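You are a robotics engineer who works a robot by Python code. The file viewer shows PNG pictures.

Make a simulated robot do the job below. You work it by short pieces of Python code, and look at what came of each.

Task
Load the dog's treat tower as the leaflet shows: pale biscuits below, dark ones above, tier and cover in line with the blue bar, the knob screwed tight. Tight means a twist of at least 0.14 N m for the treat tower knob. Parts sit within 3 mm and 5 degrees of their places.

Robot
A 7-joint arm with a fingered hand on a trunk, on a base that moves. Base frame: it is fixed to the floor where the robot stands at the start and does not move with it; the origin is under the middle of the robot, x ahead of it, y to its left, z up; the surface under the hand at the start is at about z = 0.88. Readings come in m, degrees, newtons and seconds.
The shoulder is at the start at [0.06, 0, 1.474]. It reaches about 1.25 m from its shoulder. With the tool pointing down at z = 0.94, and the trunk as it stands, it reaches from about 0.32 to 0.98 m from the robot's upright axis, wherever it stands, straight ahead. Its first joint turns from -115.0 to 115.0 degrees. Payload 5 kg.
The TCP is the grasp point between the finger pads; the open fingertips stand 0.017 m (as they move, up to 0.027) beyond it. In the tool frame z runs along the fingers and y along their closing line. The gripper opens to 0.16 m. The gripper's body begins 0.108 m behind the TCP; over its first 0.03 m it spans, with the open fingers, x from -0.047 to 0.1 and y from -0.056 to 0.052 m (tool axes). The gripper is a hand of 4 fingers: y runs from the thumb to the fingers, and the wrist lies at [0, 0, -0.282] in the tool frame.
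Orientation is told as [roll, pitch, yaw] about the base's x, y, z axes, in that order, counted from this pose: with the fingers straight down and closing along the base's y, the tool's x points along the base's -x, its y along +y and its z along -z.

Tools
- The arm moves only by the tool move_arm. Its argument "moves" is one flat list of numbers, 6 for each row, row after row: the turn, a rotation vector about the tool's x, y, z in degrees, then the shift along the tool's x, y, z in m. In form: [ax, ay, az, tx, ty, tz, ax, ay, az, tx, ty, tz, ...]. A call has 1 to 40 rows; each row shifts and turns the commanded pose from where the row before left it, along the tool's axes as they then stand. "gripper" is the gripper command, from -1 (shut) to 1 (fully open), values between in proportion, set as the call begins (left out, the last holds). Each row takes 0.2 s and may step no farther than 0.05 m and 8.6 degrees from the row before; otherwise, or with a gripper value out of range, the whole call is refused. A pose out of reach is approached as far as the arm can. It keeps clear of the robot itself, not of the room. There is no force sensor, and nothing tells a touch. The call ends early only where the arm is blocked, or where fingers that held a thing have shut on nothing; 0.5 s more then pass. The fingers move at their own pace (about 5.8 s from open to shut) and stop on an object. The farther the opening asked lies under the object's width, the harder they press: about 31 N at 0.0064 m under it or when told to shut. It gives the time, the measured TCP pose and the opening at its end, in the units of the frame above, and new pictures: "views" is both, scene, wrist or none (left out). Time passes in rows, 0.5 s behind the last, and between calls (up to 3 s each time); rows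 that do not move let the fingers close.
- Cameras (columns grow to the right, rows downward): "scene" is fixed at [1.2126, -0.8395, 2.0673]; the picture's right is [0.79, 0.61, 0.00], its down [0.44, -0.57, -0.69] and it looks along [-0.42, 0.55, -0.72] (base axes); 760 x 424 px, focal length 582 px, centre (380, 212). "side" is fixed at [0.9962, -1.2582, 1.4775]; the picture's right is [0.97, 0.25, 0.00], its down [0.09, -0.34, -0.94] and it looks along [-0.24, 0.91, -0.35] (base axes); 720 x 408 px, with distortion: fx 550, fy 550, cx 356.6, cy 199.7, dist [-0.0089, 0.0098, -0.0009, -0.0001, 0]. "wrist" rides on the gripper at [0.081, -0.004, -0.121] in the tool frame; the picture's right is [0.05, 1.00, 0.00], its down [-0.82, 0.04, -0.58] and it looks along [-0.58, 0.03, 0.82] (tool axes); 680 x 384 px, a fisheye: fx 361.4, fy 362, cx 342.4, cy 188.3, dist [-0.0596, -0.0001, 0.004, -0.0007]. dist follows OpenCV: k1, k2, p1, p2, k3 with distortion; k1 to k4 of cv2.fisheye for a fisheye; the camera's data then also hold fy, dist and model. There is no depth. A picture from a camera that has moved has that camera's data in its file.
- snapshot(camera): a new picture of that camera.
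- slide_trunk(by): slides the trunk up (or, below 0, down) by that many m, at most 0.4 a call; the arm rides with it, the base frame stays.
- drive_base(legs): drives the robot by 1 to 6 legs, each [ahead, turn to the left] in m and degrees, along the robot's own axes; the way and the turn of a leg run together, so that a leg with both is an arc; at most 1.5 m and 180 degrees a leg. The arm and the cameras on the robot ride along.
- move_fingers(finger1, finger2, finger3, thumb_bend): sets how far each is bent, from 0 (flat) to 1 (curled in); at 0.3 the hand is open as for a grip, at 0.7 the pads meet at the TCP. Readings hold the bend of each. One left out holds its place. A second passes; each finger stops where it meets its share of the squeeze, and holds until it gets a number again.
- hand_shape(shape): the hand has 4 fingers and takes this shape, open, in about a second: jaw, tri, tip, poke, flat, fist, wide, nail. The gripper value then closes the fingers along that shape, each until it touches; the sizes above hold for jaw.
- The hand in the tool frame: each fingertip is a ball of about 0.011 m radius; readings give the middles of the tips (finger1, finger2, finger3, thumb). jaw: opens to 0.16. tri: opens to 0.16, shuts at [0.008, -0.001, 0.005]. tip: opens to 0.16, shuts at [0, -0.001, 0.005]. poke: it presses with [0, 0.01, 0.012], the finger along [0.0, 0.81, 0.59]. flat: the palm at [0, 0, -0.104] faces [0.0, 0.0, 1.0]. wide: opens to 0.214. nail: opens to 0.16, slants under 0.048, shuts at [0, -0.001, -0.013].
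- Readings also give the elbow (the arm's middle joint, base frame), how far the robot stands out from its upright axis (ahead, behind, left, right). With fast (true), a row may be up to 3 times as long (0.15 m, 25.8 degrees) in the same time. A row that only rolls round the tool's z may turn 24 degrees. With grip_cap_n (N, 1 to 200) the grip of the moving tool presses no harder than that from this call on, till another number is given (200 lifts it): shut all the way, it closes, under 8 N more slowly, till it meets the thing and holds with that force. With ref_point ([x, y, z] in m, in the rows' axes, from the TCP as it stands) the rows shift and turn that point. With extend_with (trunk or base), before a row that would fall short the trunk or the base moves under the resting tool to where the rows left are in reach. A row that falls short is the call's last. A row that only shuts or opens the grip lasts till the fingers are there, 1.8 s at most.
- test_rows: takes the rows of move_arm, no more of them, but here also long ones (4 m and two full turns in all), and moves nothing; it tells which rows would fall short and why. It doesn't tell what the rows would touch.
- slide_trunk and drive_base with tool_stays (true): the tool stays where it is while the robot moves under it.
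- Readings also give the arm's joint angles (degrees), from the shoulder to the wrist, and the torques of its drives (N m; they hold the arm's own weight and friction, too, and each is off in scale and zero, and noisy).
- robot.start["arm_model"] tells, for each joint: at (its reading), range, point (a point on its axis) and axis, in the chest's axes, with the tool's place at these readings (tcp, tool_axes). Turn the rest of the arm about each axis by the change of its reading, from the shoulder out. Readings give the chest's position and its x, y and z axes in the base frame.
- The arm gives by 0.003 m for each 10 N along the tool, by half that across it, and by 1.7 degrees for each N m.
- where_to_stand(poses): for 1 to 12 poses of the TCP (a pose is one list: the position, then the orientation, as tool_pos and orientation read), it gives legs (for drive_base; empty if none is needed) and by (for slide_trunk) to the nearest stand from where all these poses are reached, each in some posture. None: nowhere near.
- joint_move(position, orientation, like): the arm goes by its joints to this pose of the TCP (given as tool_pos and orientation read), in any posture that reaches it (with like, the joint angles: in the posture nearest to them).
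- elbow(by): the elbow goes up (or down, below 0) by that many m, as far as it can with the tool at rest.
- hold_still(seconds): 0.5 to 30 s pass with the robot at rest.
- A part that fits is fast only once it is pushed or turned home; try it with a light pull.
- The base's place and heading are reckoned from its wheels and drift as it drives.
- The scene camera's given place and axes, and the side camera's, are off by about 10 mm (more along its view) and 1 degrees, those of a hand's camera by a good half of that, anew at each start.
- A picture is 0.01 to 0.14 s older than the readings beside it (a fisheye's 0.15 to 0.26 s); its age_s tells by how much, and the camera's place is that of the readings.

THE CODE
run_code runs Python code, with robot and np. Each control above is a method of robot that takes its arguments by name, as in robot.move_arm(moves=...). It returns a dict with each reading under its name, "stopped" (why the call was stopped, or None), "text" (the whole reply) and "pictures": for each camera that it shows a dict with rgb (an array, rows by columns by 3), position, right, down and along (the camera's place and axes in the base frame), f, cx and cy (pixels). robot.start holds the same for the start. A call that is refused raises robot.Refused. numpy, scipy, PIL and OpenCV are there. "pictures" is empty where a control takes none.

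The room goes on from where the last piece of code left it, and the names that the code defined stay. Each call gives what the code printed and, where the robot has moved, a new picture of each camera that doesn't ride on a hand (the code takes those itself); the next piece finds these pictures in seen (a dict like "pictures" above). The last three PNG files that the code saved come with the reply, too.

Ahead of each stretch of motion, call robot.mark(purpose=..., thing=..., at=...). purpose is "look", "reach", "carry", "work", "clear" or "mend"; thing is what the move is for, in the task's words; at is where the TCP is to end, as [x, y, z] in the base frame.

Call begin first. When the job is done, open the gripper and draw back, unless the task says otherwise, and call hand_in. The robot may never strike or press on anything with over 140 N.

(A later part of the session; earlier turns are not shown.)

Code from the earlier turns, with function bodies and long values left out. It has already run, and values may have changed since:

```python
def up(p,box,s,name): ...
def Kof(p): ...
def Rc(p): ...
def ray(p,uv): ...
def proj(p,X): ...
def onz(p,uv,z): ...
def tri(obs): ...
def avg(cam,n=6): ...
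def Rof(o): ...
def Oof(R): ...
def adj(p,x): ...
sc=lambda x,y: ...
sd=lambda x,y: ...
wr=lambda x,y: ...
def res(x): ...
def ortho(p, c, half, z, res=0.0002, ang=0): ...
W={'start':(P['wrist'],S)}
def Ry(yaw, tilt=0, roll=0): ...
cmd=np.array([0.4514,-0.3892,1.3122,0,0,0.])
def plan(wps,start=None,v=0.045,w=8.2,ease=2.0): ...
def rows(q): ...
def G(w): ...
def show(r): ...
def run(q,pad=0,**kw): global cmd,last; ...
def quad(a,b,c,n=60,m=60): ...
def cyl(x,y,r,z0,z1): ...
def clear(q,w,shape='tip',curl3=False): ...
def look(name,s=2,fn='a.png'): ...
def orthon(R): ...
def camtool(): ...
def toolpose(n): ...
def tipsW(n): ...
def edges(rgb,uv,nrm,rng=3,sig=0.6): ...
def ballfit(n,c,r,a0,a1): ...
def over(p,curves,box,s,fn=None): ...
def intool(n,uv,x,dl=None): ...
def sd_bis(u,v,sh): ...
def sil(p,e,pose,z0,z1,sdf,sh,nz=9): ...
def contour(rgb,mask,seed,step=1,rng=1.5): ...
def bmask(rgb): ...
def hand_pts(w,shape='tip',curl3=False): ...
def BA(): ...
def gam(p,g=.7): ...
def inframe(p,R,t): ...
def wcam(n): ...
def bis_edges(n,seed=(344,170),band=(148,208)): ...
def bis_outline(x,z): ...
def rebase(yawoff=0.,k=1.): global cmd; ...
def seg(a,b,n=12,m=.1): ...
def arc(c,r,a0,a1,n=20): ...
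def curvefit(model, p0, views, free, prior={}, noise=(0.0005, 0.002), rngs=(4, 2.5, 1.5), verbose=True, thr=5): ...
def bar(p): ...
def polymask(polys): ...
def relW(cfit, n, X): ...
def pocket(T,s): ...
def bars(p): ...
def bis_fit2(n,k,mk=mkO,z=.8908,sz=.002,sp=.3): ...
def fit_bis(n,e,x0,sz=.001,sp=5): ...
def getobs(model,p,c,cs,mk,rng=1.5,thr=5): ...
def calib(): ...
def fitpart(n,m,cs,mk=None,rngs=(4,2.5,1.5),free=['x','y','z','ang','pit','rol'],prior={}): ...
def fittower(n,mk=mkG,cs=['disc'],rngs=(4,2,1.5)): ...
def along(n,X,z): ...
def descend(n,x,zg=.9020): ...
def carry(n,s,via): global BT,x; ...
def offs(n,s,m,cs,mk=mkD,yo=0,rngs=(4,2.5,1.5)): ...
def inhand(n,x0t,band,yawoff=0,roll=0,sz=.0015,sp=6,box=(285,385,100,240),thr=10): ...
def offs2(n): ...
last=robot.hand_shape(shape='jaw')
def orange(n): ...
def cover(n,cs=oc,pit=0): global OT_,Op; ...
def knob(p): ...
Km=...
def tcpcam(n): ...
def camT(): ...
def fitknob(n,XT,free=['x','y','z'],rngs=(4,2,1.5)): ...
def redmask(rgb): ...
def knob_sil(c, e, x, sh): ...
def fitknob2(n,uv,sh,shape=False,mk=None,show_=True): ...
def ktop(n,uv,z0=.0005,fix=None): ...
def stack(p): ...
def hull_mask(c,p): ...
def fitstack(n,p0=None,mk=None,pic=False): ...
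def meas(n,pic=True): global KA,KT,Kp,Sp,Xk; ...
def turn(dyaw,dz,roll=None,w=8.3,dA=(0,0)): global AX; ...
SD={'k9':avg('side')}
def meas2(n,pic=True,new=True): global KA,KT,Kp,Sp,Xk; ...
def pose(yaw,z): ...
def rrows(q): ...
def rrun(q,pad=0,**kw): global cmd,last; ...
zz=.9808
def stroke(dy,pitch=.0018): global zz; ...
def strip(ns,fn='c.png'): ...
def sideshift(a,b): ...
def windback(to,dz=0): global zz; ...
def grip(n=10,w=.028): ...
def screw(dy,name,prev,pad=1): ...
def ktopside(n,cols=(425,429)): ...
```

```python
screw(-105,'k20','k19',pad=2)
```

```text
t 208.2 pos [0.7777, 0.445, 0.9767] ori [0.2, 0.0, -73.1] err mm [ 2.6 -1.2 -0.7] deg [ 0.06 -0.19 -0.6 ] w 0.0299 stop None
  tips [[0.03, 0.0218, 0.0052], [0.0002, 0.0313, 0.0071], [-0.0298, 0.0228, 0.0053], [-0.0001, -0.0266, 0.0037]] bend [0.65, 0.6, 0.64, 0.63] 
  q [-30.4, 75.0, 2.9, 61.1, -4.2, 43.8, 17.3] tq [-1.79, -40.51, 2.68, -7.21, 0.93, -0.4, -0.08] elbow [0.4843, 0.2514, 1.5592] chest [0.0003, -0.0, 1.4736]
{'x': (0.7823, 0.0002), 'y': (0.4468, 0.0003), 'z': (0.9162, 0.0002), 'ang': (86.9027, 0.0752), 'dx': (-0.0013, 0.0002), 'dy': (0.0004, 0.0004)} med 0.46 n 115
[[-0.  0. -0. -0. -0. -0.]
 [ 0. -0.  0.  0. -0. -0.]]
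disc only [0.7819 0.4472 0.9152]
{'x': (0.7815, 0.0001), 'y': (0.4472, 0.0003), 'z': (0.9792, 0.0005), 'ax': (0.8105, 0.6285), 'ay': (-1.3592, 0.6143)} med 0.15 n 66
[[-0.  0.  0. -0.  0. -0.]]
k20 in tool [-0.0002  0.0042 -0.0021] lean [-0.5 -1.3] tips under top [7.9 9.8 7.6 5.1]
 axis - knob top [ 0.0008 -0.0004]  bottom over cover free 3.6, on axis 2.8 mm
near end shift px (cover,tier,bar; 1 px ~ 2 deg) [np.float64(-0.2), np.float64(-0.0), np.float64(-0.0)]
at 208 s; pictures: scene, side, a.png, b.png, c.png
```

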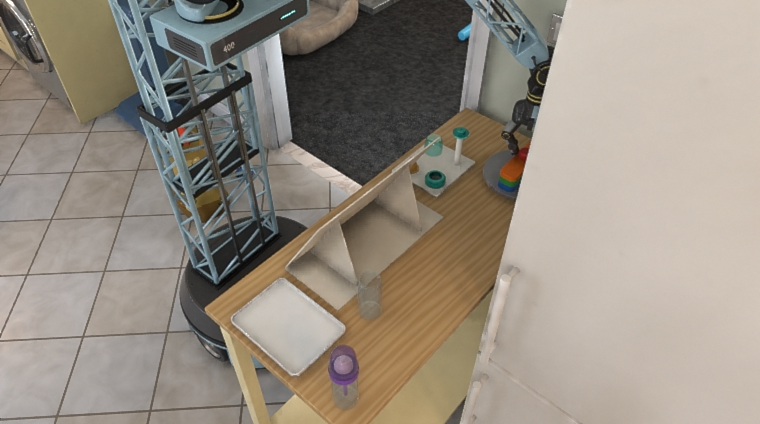

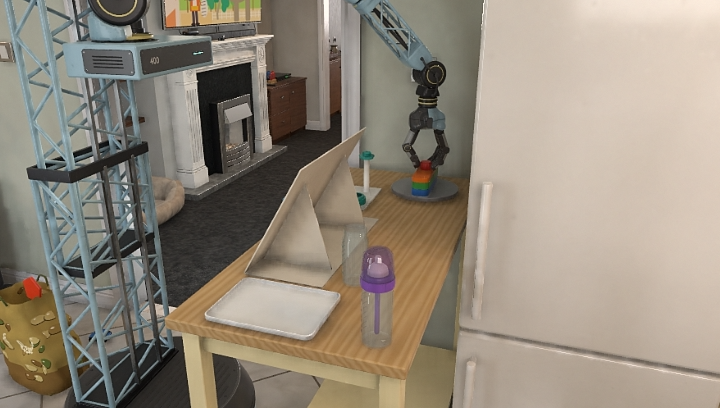

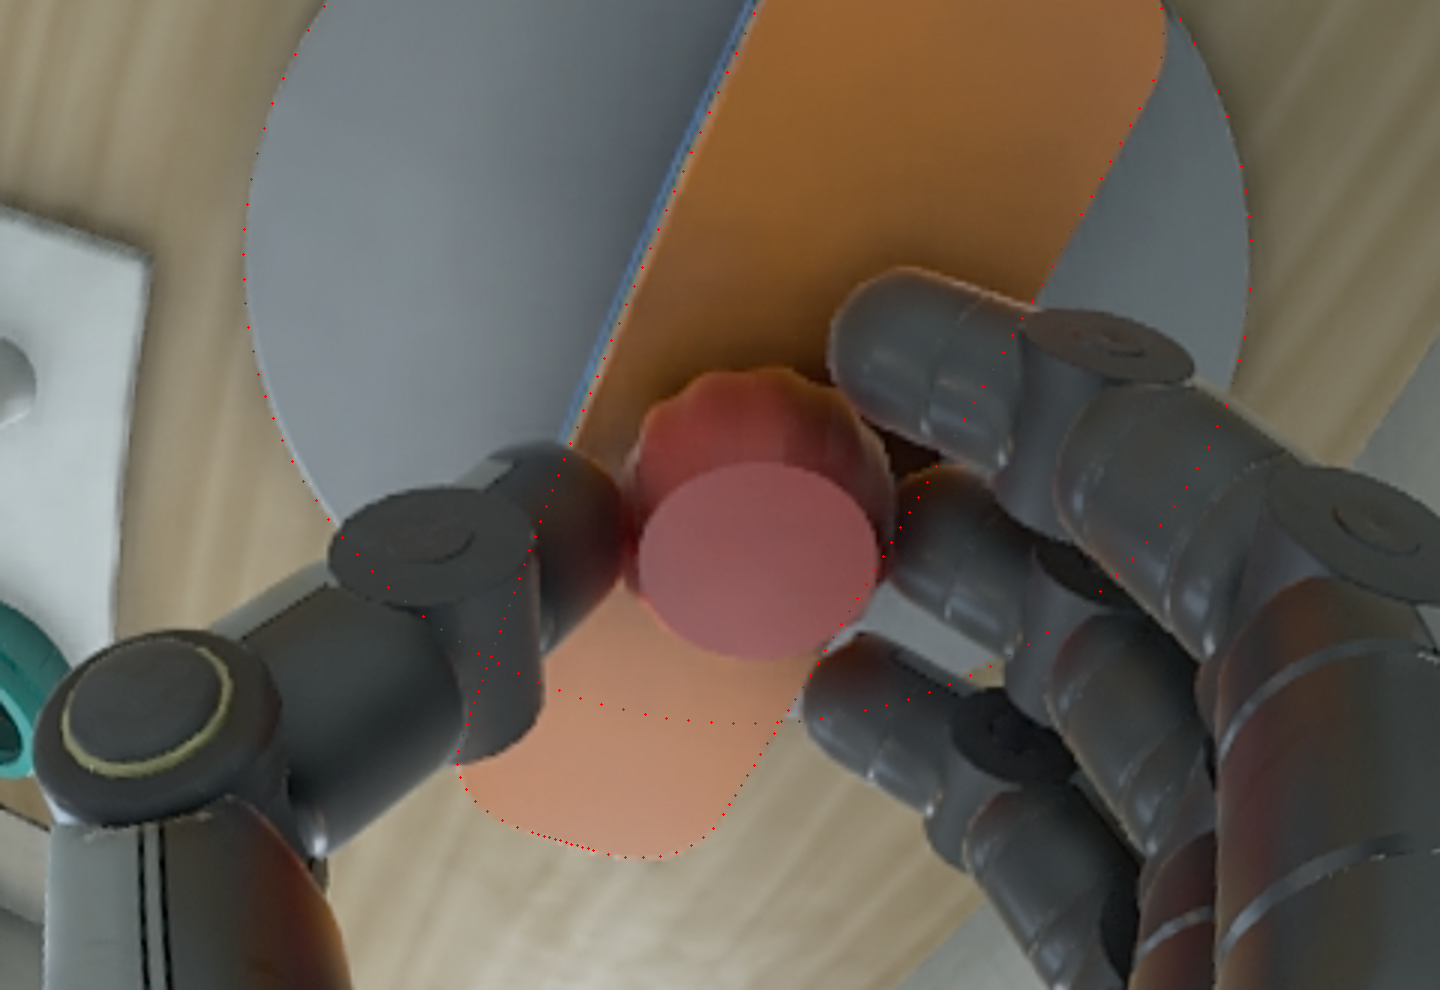

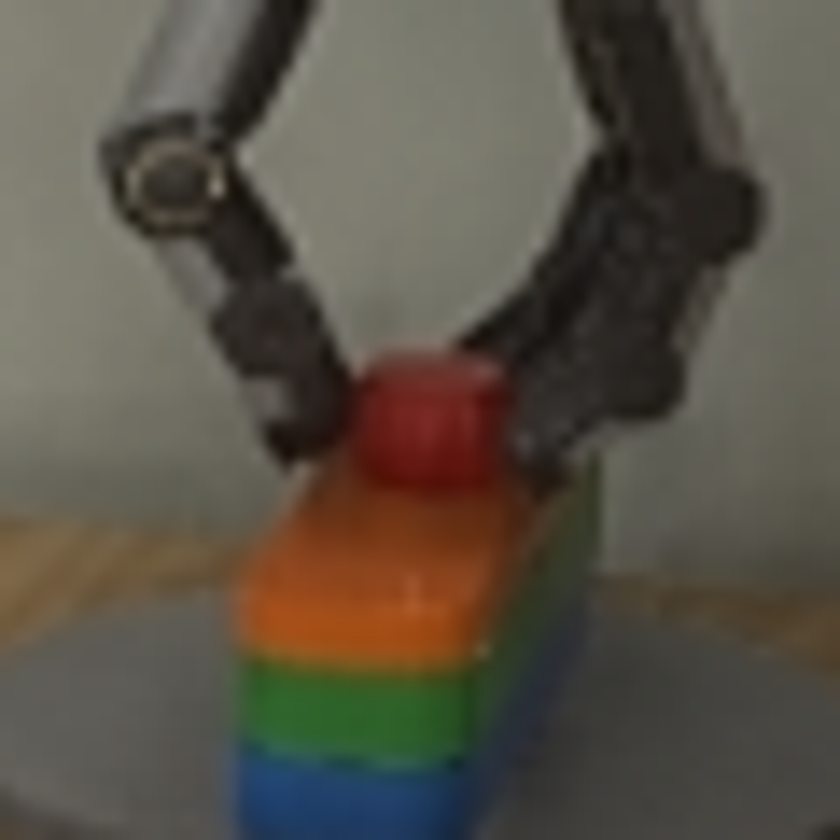

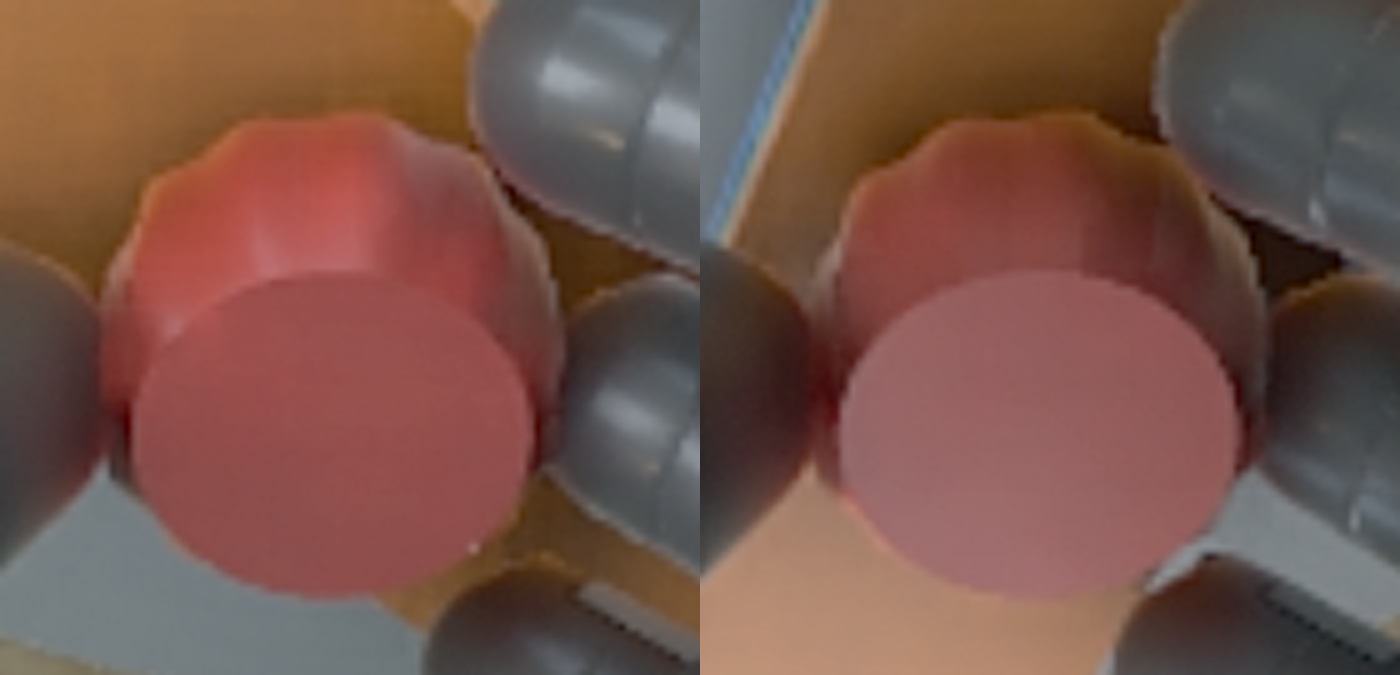

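```python
KH=.0035
screw(-75,'k21','k20',pad=2)
```

```text
t 209.7 pos [0.7765, 0.4503, 0.9763] ori [0.3, -0.2, -147.9] err mm [ 0.7  0.4 -0.8] deg [-0.36  0.01 -0.4 ] w 0.0297 stop None
  tips [[0.03, 0.0218, 0.0052], [0.0002, 0.0313, 0.0071], [-0.0302, 0.0222, 0.0044], [-0.0001, -0.0253, 0.004]] bend [0.65, 0.59, 0.64, 0.63] 
  q [-38.3, 76.0, -12.3, 60.2, 16.5, 45.3, 81.5] tq [-0.28, -41.63, -1.34, -7.85, 0.41, -0.77, -0.12] elbow [0.4544, 0.2974, 1.5554] chest [0.0003, -0.0001, 1.4736]
{'x': (0.7804, 0.0002), 'y': (0.4459, 0.0002), 'z': (0.9154, 0.0002), 'ang': (86.9584, 0.1541), 'dx': (-0.0003, 0.0002), 'dy': (0.0, 0.0003)} med 0.2 n 106
[[-0. -0.  0.  0. -0. -0.]
 [ 0.  0. -0. -0. -0. -0.]]
disc only [0.7805 0.446  0.9157]
{'x': (0.7808, 0.0003), 'y': (0.4459, 0.0002), 'z': (0.9795, 0.0006), 'ax': (-1.1944, 0.679), 'ay': (-1.1448, 0.6562)} med 0.22 n 64
[[ 0.  0.  0.  0. -0.  0.]]
k21 in tool [ 0.      0.005  -0.0024] lean [-0.5 -1.4] tips under top [ 8.3 10.1  7.   5.7]
 axis - knob top [-0.0004 -0.    ]  bottom over cover free 4.8, on axis 4.2 mm
near end shift px (cover,tier,bar; 1 px ~ 2 deg) [np.float64(-0.2), np.float64(-0.0), np.float64(-0.0)]
at 210 s; pictures: scene, side, a.png, b.png, c.png
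```

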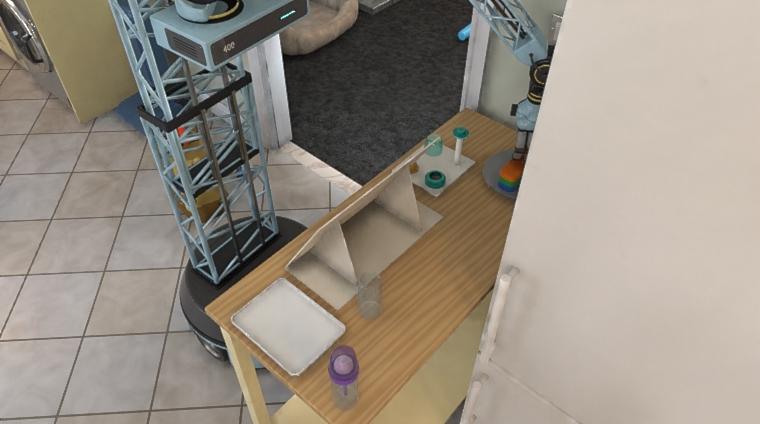

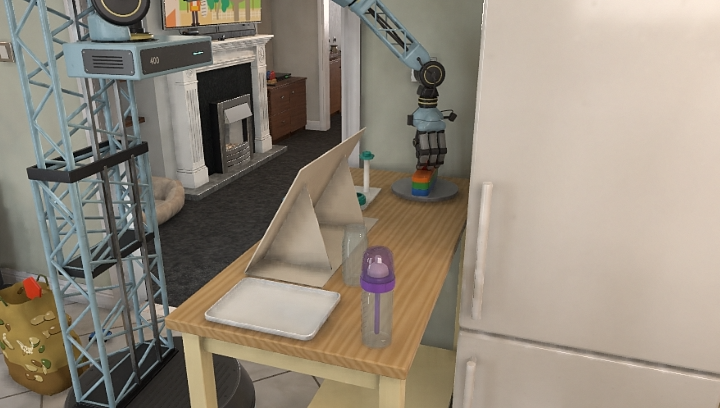

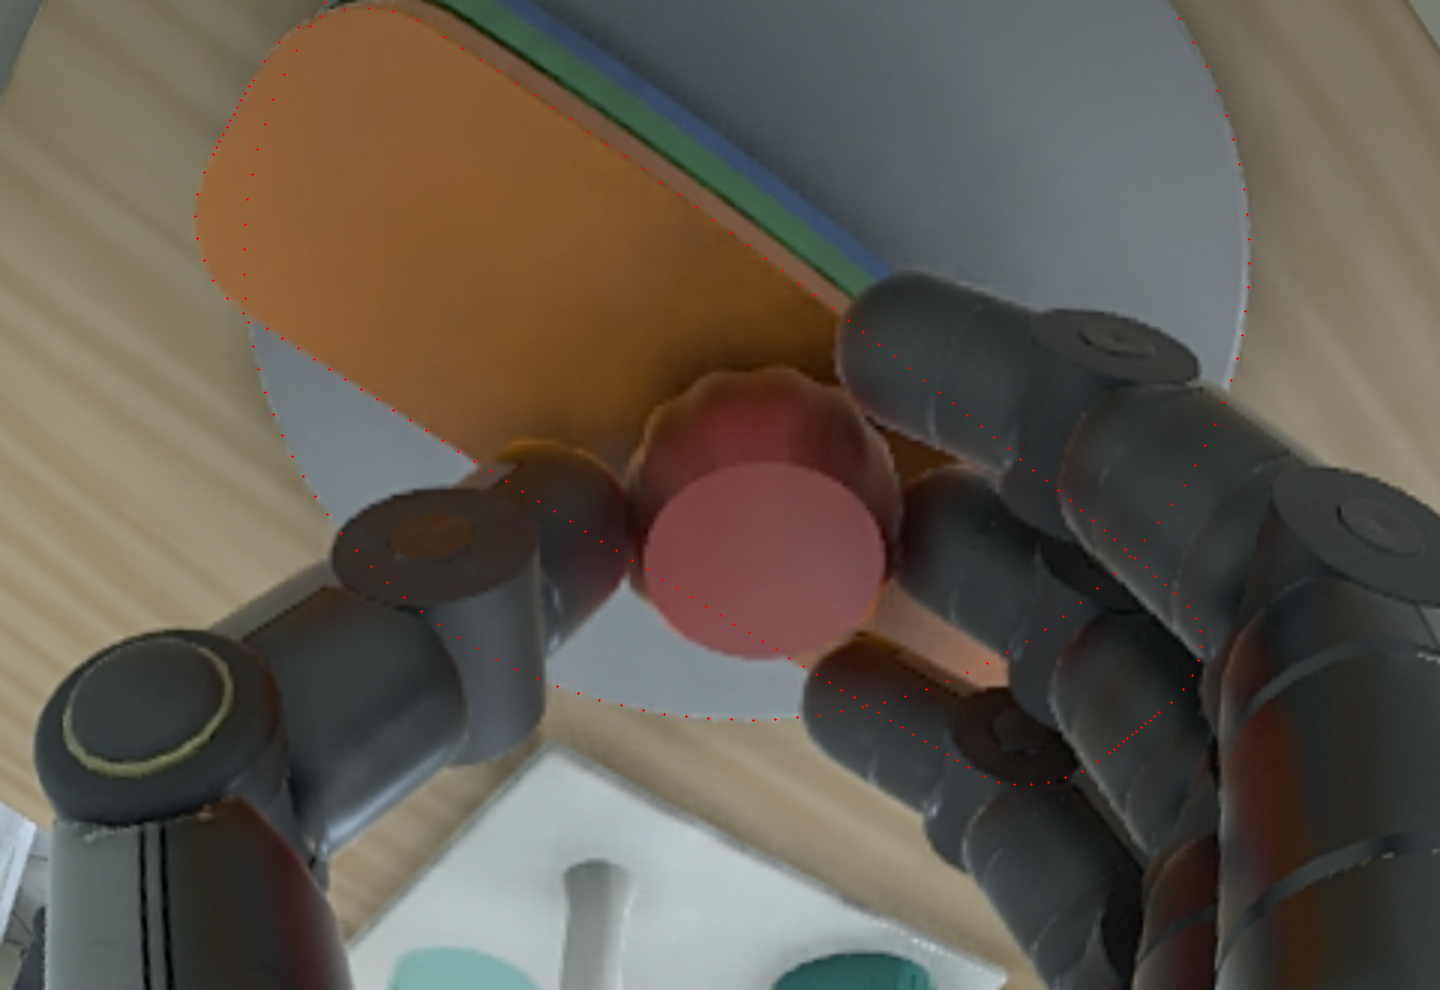

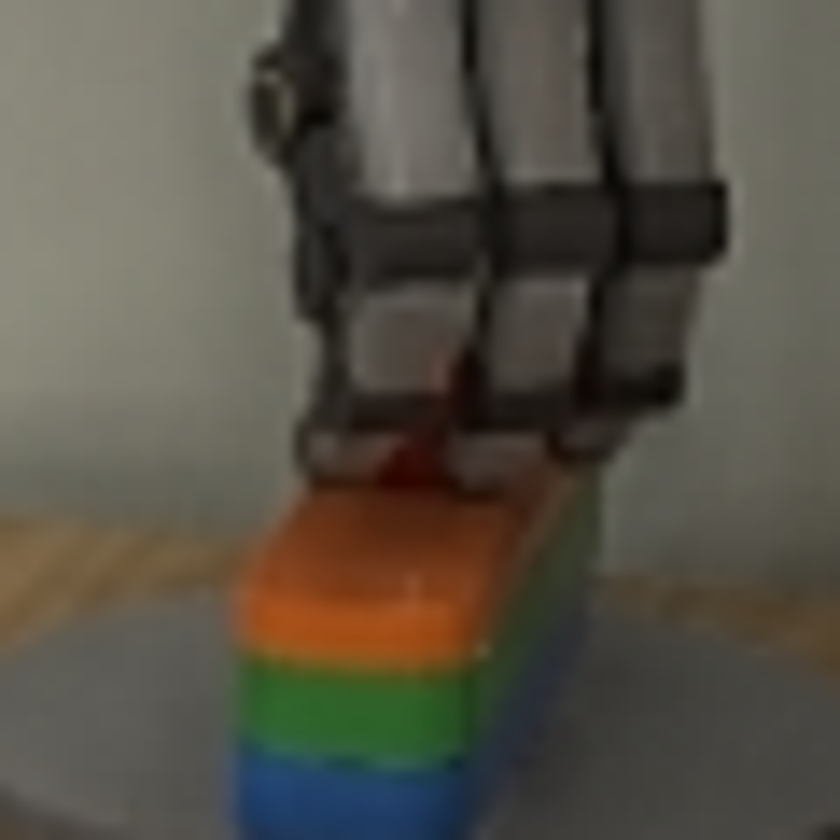

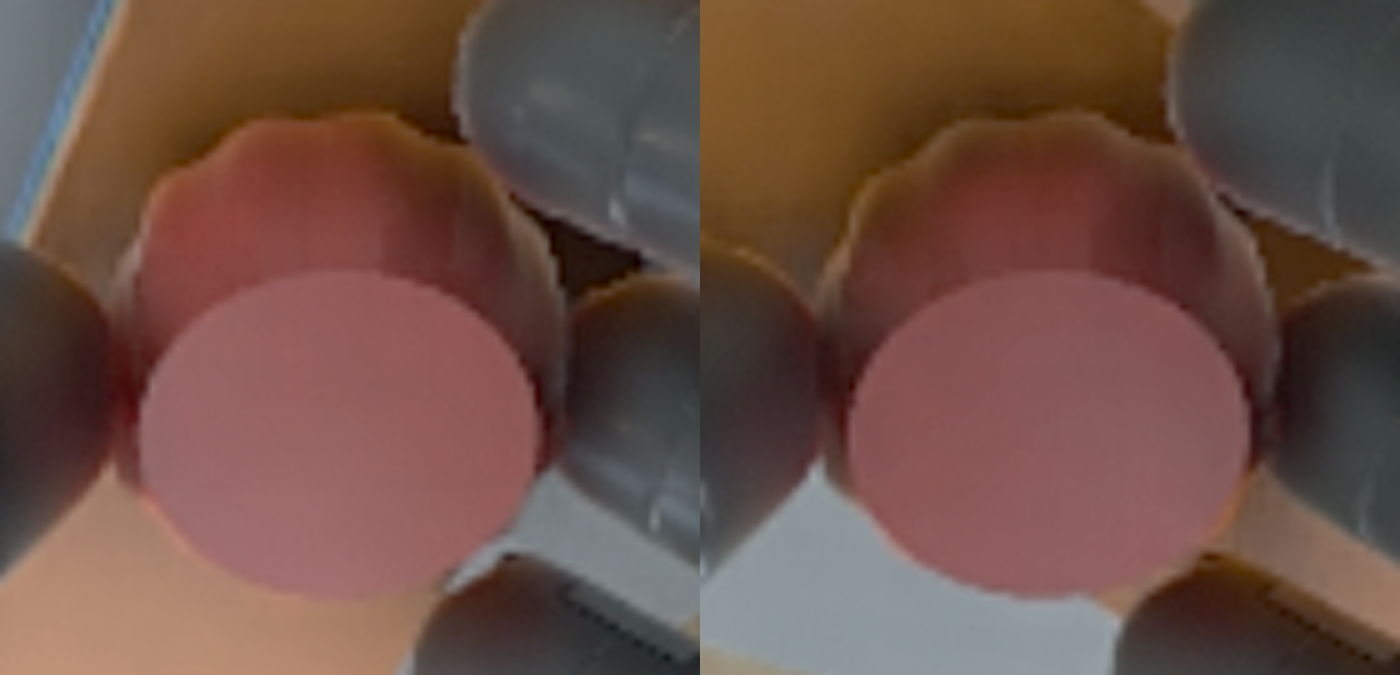

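```python
print(last["joints allow a turn about the tool's z of"])
z_=zz
for dy in (-103,-97,-85):
    q=stroke(dy); zz=z_
    t=robot.test_rows(moves=rows(q))['text']; print(dy,t[:60])
    if t.startswith('every'): break
screw(dy+3,'k22','k21',pad=2)
print(ktopside('k22'))
```

```text
[110.0, -290.0]
-103 every row is in reach
fingertips at the last pose, as now be
t 211.8 pos [0.7833, 0.45, 0.9771] ori [0.2, 0.0, 112.3] err mm [2.9 0.8 0.4] deg [-0.08  0.18 -0.2 ] w 0.0298 stop None
  tips [[0.03, 0.0218, 0.0052], [-0.0001, 0.0297, 0.007], [-0.0302, 0.0222, 0.0044], [0.0005, -0.0269, 0.0041]] bend [0.65, 0.6, 0.65, 0.63] 
  q [-46.2, 79.6, -30.3, 59.1, 40.0, 50.5, 169.8] tq [0.44, -39.63, -5.52, -4.75, 0.09, 0.51, -0.09] elbow [0.4197, 0.3422, 1.5266] chest [0.0005, 0.0002, 1.4736]
{'x': (0.7783, 0.0002), 'y': (0.4488, 0.0003), 'z': (0.9173, 0.0002), 'ang': (87.0964, 0.0735), 'dx': (0.0011, 0.0002), 'dy': (-0.0013, 0.0004)} med 0.46 n 118
[[-0.  0. -0. -0. -0. -0.]
 [ 0. -0.  0.  0. -0. -0.]]
disc only [0.7788 0.4486 0.9157]
{'x': (0.7786, 0.0002), 'y': (0.4487, 0.0003), 'z': (0.9784, 0.0005), 'ax': (-0.8438, 0.655), 'ay': (0.6333, 0.6427)} med 0.19 n 63
[[-0.  0. -0.  0. -0.  0.]]
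k22 in tool [-0.      0.0034 -0.0015] lean [-0.6 -0.8] tips under top [7.3 8.9 5.9 5.2]
 axis - knob top [-0.0002  0.0001]  bottom over cover free 1.8, on axis 1.5 mm
near end shift px (cover,tier,bar; 1 px ~ 2 deg) [np.float64(-0.0), np.float64(0.05), np.float64(0.05)]
[0.    0.002 0.002 0.007 0.025 0.081 0.188 0.26  0.357 0.364]
at 212 s; pictures: scene, side, a.png, b.png, c.png
```

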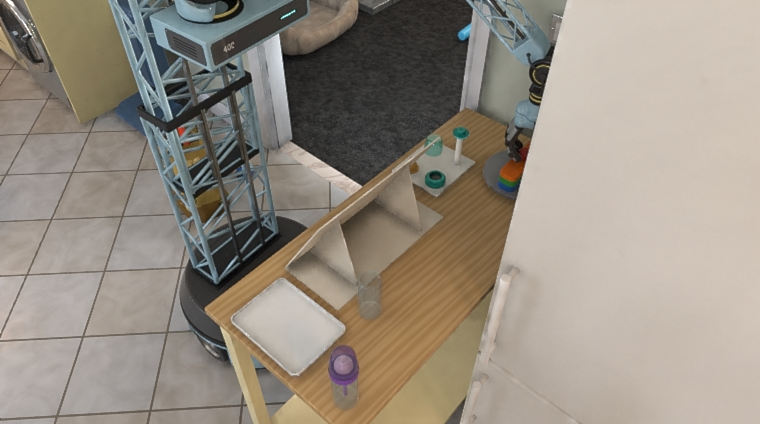

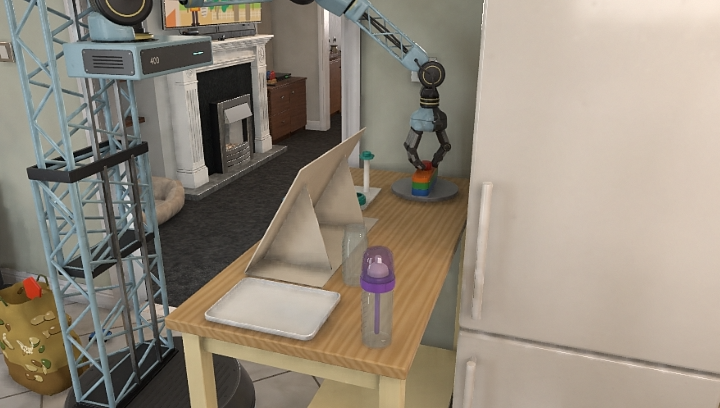

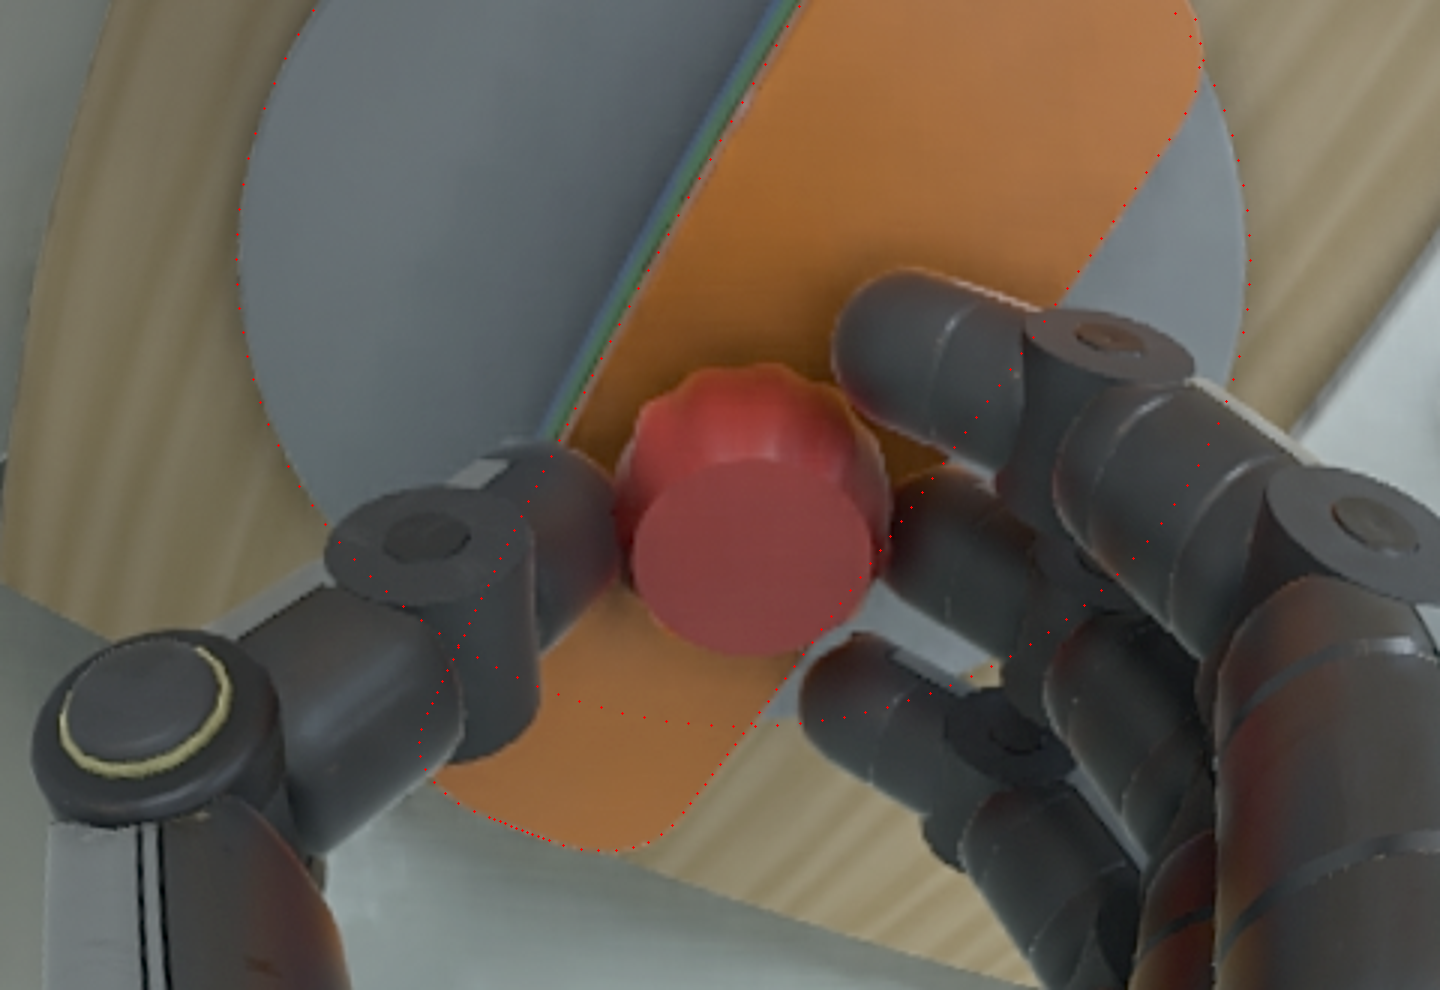

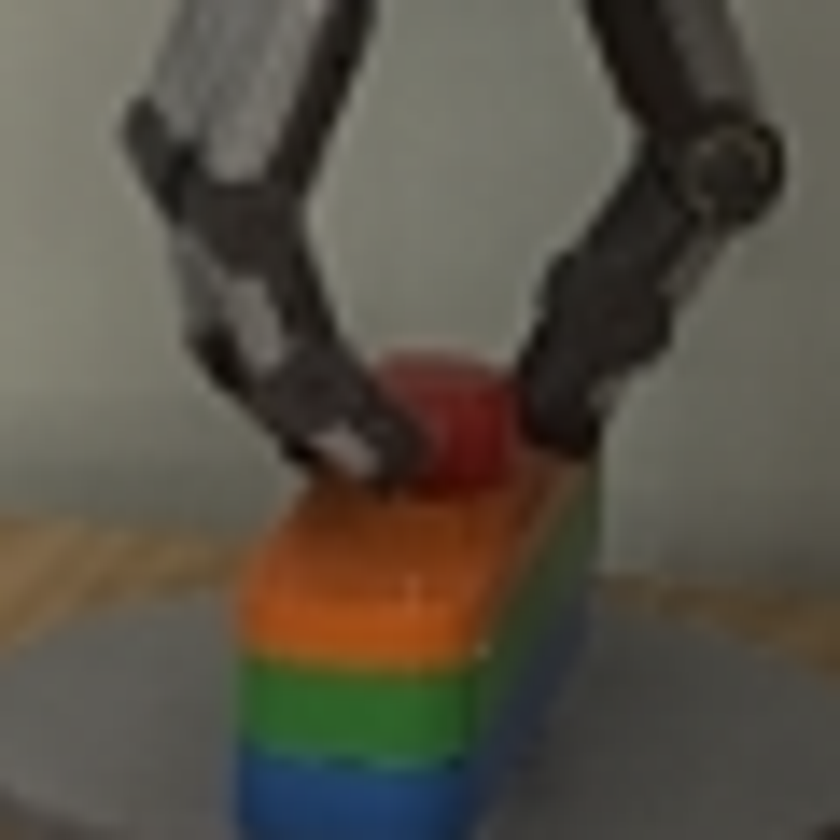

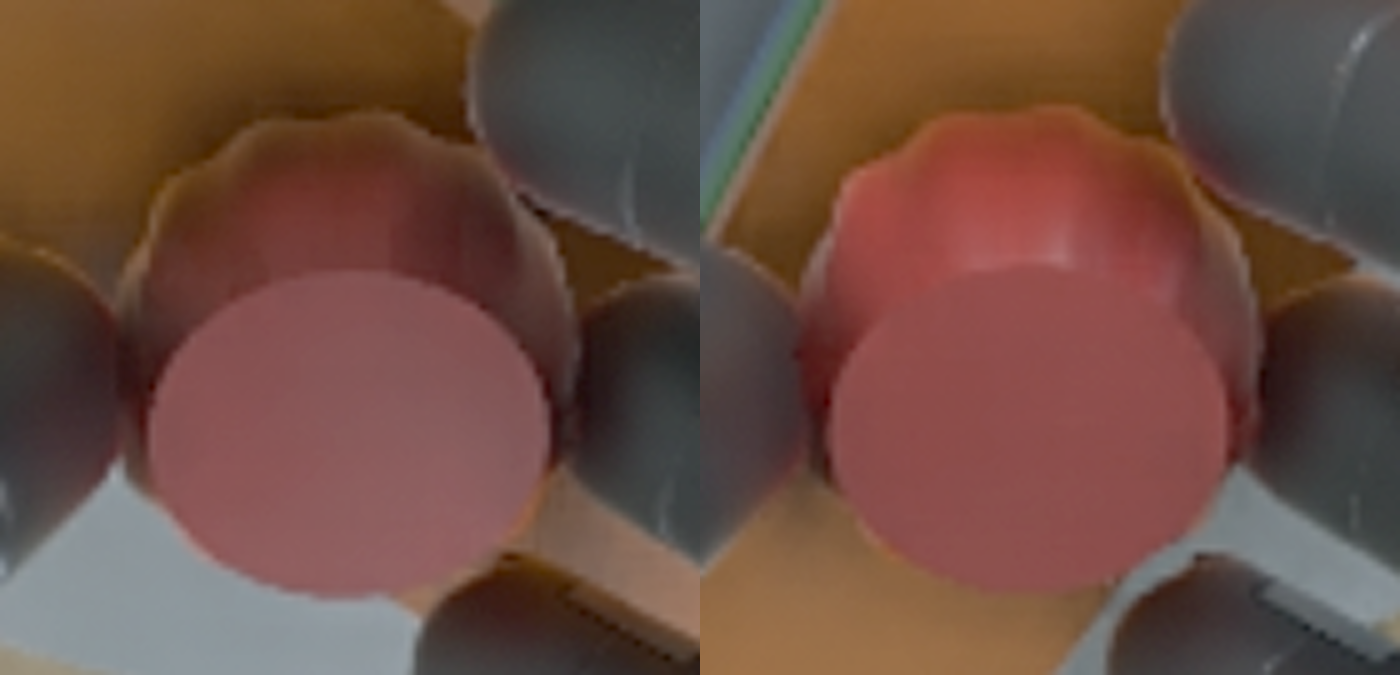

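```python
z0=zz; q=stroke(330,pitch=0); q[1:-1,2]+=.002
robot.mark(purpose='reach',thing='treat tower knob',at=[float(x) for x in q[-1][:3]])
rrun(np.vstack([[cmd]*3,q]),gripper=G(.058))
SD['k23o']=avg('side'); look('k23o')
grip(); look('k23a'); KH=.003
screw(-75,'k23','k23a',pad=2)
```

```text
t 217.5 pos [0.7814, 0.449, 0.9782] ori [0.0, 0.2, 82.4] err mm [0.6 1.3 1.5] deg [-0.2   0.03 -0.1 ] w 0.0581 stop None
  tips [[0.03, 0.0388, 0.0062], [0.0002, 0.0398, 0.0055], [-0.0301, 0.0406, 0.0064], [0.0, -0.0422, 0.003]] bend [0.56, 0.55, 0.56, 0.55] 
  q [-16.7, 79.9, 32.1, 59.4, -42.4, 51.0, -119.5] tq [2.36, -41.06, 7.06, -4.49, 0.05, -0.32, -0.18] elbow [0.5307, 0.1644, 1.5241] chest [0.0004, 0.0001, 1.4736]
t 218.8 pos [0.7815, 0.4491, 0.9779] ori [0.0, 0.1, 82.2] err mm [0.7 1.4 1.2] deg [-0.1   0.01 -0.3 ] w 0.0352 stop None
  tips [[0.03, 0.0236, 0.0052], [-0.0005, 0.0296, 0.0065], [-0.0295, 0.0245, 0.0048], [0.0002, -0.0284, 0.0028]] bend [0.63, 0.6, 0.63, 0.61] 
  q [-16.8, 79.9, 32.1, 59.4, -42.4, 51.0, -119.3] tq [2.06, -40.01, 8.11, -4.45, 0.35, -0.02, -0.18] elbow [0.5307, 0.1644, 1.5241] chest [0.0005, 0.0001, 1.4736]
t 220.5 pos [0.7783, 0.4463, 0.9765] ori [0.1, 0.0, 7.4] err mm [-0.4  1.6  0.1] deg [ 0.1   0.01 -0.1 ] w 0.0323 stop None
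  tips [[0.0303, 0.022, 0.0052], [0.0, 0.0298, 0.0072], [-0.0303, 0.0235, 0.0048], [-0.0003, -0.0281, 0.0037]] bend [0.65, 0.6, 0.64, 0.62] 
  q [-21.9, 76.9, 19.8, 60.7, -26.8, 46.4, -51.6] tq [1.5, -41.54, 4.79, -6.53, 0.02, -0.79, -0.05] elbow [0.5156, 0.2002, 1.551] chest [-0.0, -0.0, 1.4737]
{'x': (0.7814, 0.0002), 'y': (0.4473, 0.0001), 'z': (0.9153, 0.0002), 'ang': (86.7621, 0.1435), 'dx': (0.0008, 0.0002), 'dy': (-0.0014, 0.0002)} med 0.16 n 97
[[-0.  0. -0. -0. -0. -0.]
 [ 0. -0.  0.  0.  0.  0.]]
disc only [0.7814 0.4473 0.9153]
{'x': (0.7815, 0.0004), 'y': (0.4473, 0.0001), 'z': (0.9781, 0.0005), 'ax': (0.1784, 0.5805), 'ay': (1.4006, 0.5848)} med 0.14 n 66
[[-0. -0.  0. -0.  0. -0.]]
k23 in tool [-0.003   0.0028 -0.0014] lean [-1.4 -0.1] tips under top [7.5 8.8 5.6 5.1]
 axis - knob top [-0.0001 -0.    ]  bottom over cover free 3.4, on axis 3.6 mm
near end shift px (cover,tier,bar; 1 px ~ 2 deg) [np.float64(-0.15), np.float64(-0.0), np.float64(-0.0)]
at 221 s; pictures: scene, side, a.png, b.png, c.png
```

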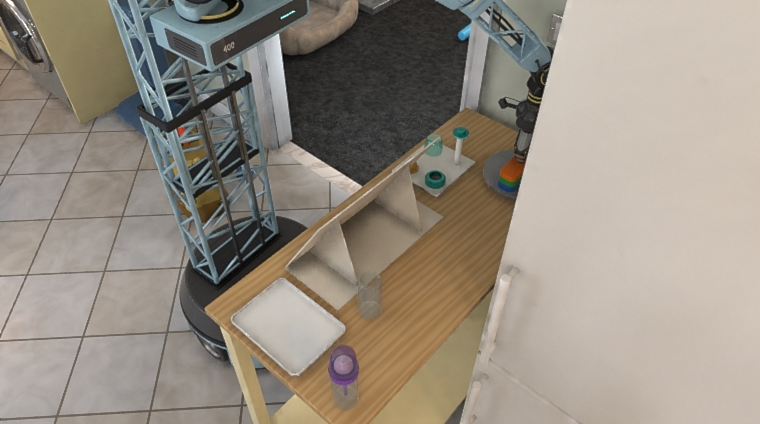

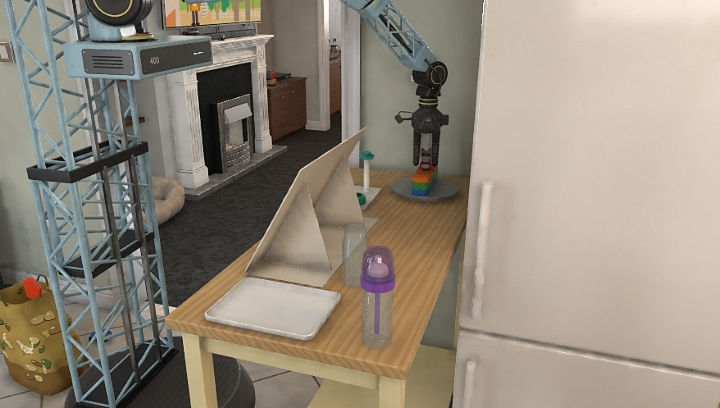

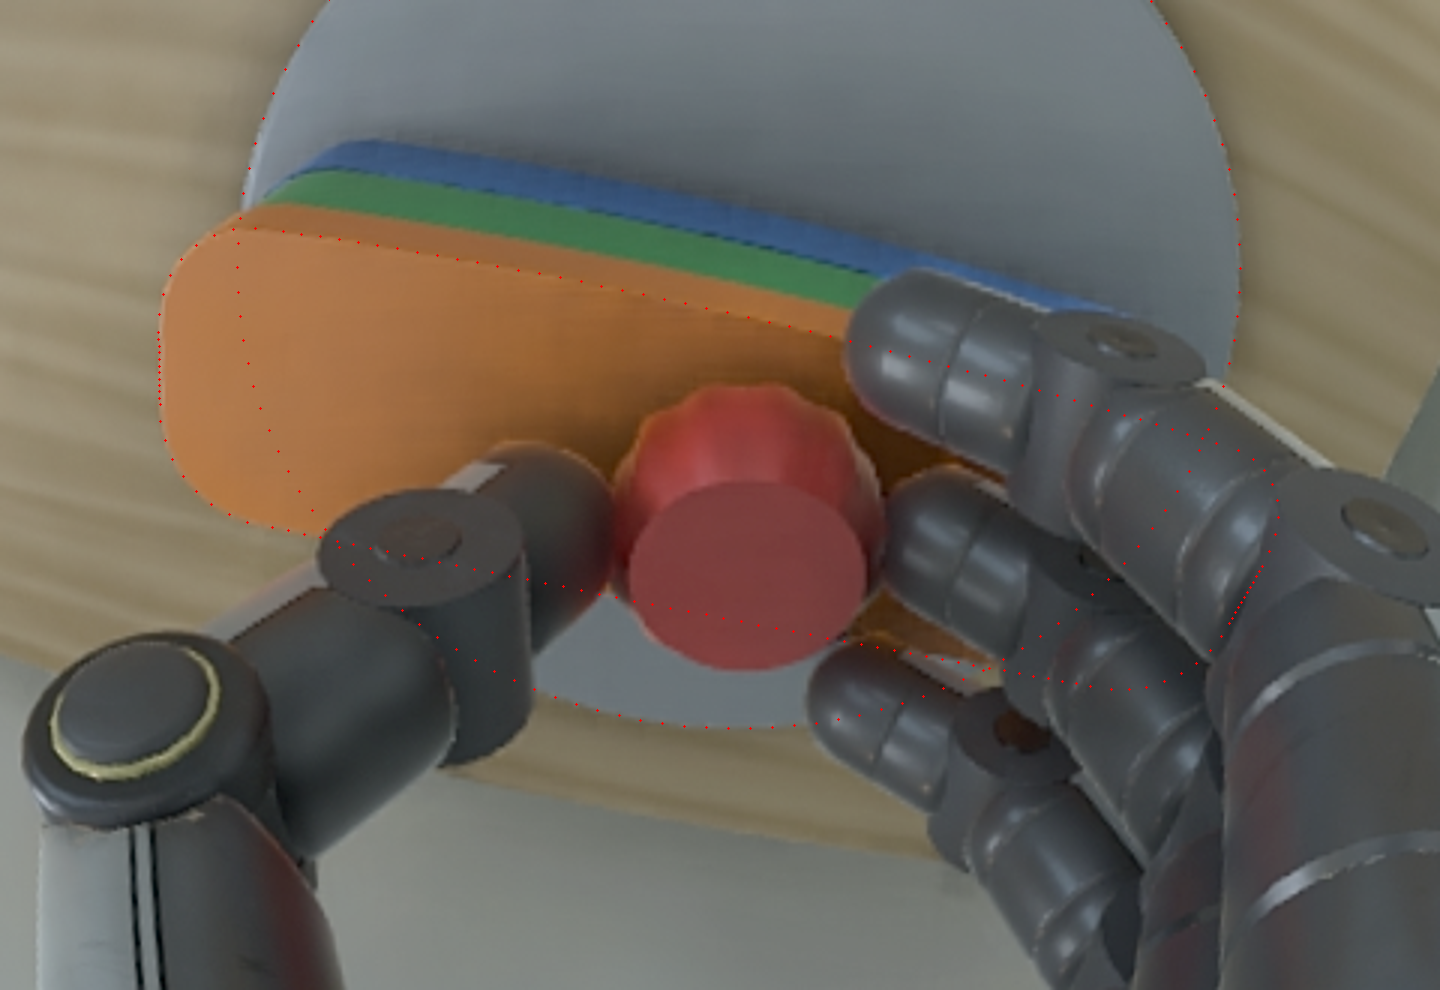

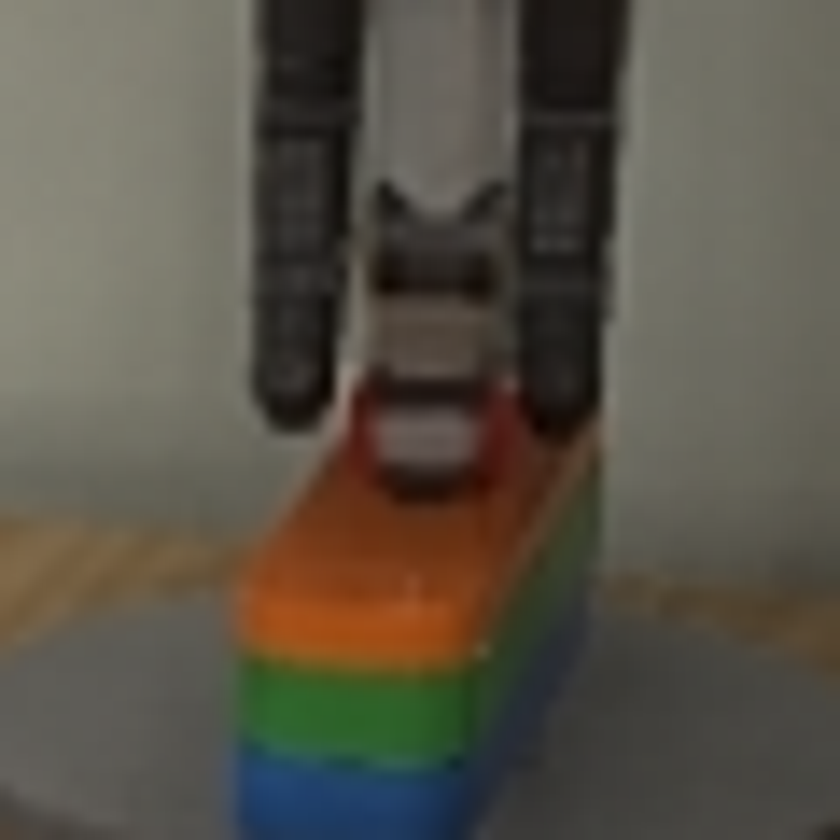

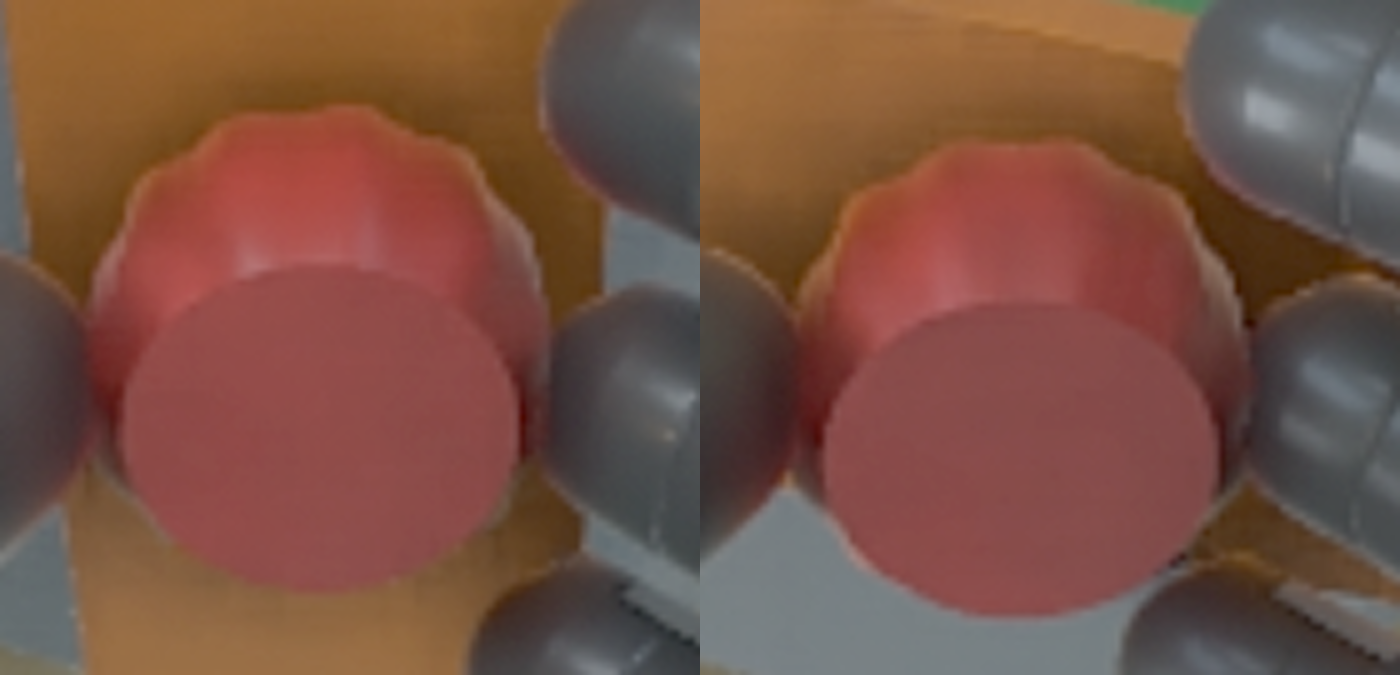

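```python
from scipy.ndimage import map_coordinates, gaussian_filter1d
import io,contextlib
def kfit(n,uv=None):
    c=wcam(n); R_,_=toolpose(n); t=tcpcam(n); best=None
    for dx in (0,-.003,.003):
        X=t+R_@np.array([dx,.004,-.0015])
        p,_=curvefit(knob,dict(Km,x=X[0],y=X[1],z=X[2],ax=0,ay=0),{n:(c,['top'],None)},['x','y'],rngs=(5,3,2,1.5),noise=(1e-6,1e-6),thr=3,verbose=False)
        uv=proj(c,knob(p)['top']); T_=np.gradient(uv,axis=0); N=np.c_[T_[:,1],-T_[:,0]]; N/=np.linalg.norm(N,axis=1)[:,None]
        e,g=edges(c['rgb'],uv,N,1.5); s=np.mean(np.minimum(np.linalg.norm(e-uv,axis=1),1))
        if best is None or s<best[0]: best=(s,p)
    return np.array([best[1][k] for k in 'xyz'])
def phase(n,dbg=False):
    c=wcam(n); R_,_=toolpose(n); X=kfit(n); t=tcpcam(n)
    a0=np.degrees(np.arctan2(R_[1,0],R_[0,0])); th=np.arange(-40,52,1.5); rr=np.arange(.015,.0235,.0001); out=[]
    im=c['rgb'].astype(float); f=(im[...,1]-im[...,2])/(im[...,0]+5)
    for a in th:
        P=X+np.c_[rr*np.cos(np.radians(a0+a)),rr*np.sin(np.radians(a0+a)),np.full(len(rr),-.0215)]
        uv=proj(c,P); v=map_coordinates(f,[uv[:,1],uv[:,0]],order=3); g=gaussian_filter1d(v,2,order=1); out.append(rr[g.argmax()])
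    out=np.array(out); A=np.c_[np.ones_like(th),th,th**2,np.cos(np.radians(12*th)),np.sin(np.radians(12*th))]
    k=np.linalg.lstsq(A,out,rcond=None)[0]; ph=np.degrees(np.arctan2(k[4],k[3]))/12%30
    print(n,'yaw %.1f rib vs hand %.1f  world %.1f  amp %.2f res %.2f  in tool'%(W[n][1]['orientation'][2],ph,(ph+a0)%30,np.hypot(*k[3:])*1e3,np.std(out-A@k)*1e3),(R_.T@(X-t))[:2],'j7',W[n][1]['joint torques'][6])
    return ph
for n in ['k6','k8','k9','k10','k11','k12','k13a','k13','k14','k15','k16o','k16a','k16','k17','k18','k19a','k19','k20','k21','k22','k23a','k23']: phase(n)
```

```text
k6 yaw 84.8 rib vs hand 21.9  world 16.6  amp 0.54 res 0.14  in tool [0.0016 0.003 ] j7 -0.09
k8 yaw 84.7 rib vs hand 24.9  world 19.6  amp 0.46 res 0.13  in tool [0.0009 0.0044] j7 -0.06
k9 yaw -35.0 rib vs hand 25.7  world 20.7  amp 0.51 res 0.23  in tool [0.001  0.0028] j7 -0.13
k10 yaw -164.9 rib vs hand 1.8  world 16.8  amp 0.49 res 0.49  in tool [-0.0031  0.0047] j7 -0.06
k11 yaw 109.8 rib vs hand 4.4  world 24.3  amp 0.58 res 0.35  in tool [-0.0017  0.0051] j7 -0.07
k12 yaw 95.4 rib vs hand 18.7  world 24.3  amp 0.45 res 0.14  in tool [-0.0002  0.0047] j7 -0.14
k13a yaw 95.4 rib vs hand 18.6  world 23.9  amp 0.56 res 0.15  in tool [-0.0001  0.0042] j7 -0.01
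k13 yaw -15.6 rib vs hand 19.2  world 3.6  amp 0.50 res 0.37  in tool [-0.0008  0.0044] j7 -0.14
k14 yaw -120.5 rib vs hand 3.0  world 2.5  amp 0.32 res 1.56  in tool [-0.0007  0.0054] j7 -0.12
k15 yaw 111.3 rib vs hand 18.7  world 10.0  amp 0.30 res 0.40  in tool [-0.0003  0.0042] j7 -0.03
k16o yaw 111.5 rib vs hand 21.6  world 13.2  amp 0.47 res 0.13  in tool [-0.0001  0.0035] j7 -0.04
k16a yaw 111.3 rib vs hand 20.2  world 11.4  amp 0.45 res 0.15  in tool [-0.0004  0.0039] j7 -0.04
k16 yaw -23.6 rib vs hand 19.3  world 25.7  amp 0.32 res 0.57  in tool [-0.0009  0.0044] j7 -0.1
k17 yaw -129.1 rib vs hand 18.2  world 9.3  amp 0.97 res 2.38  in tool [-0.0005  0.0052] j7 -0.12
k18 yaw 107.3 rib vs hand 23.5  world 10.9  amp 0.38 res 0.30  in tool [0.0001 0.0031] j7 -0.05
k19a yaw 107.3 rib vs hand 22.5  world 9.8  amp 0.49 res 0.13  in tool [-0.0001  0.0038] j7 -0.08
k19 yaw 32.1 rib vs hand 25.4  world 27.4  amp 0.38 res 0.29  in tool [-0.0006  0.0036] j7 -0.15
k20 yaw -73.1 rib vs hand 14.6  world 1.4  amp 0.30 res 1.06  in tool [-0.0005  0.0042] j7 -0.08
k21 yaw -147.9 rib vs hand 7.8  world 9.9  amp 0.37 res 1.44  in tool [-0.0005  0.005 ] j7 -0.12
k22 yaw 112.3 rib vs hand 24.8  world 17.0  amp 0.36 res 0.37  in tool [-0.0001  0.0034] j7 -0.09
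k23a yaw 82.2 rib vs hand 24.0  world 16.0  amp 0.47 res 0.13  in tool [0.     0.0026] j7 -0.18
k23 yaw 7.4 rib vs hand 19.1  world 26.5  amp 0.45 res 0.16  in tool [-0.003   0.0029] j7 -0.05
at 221 s; pictures: none, as the robot has not moved
```

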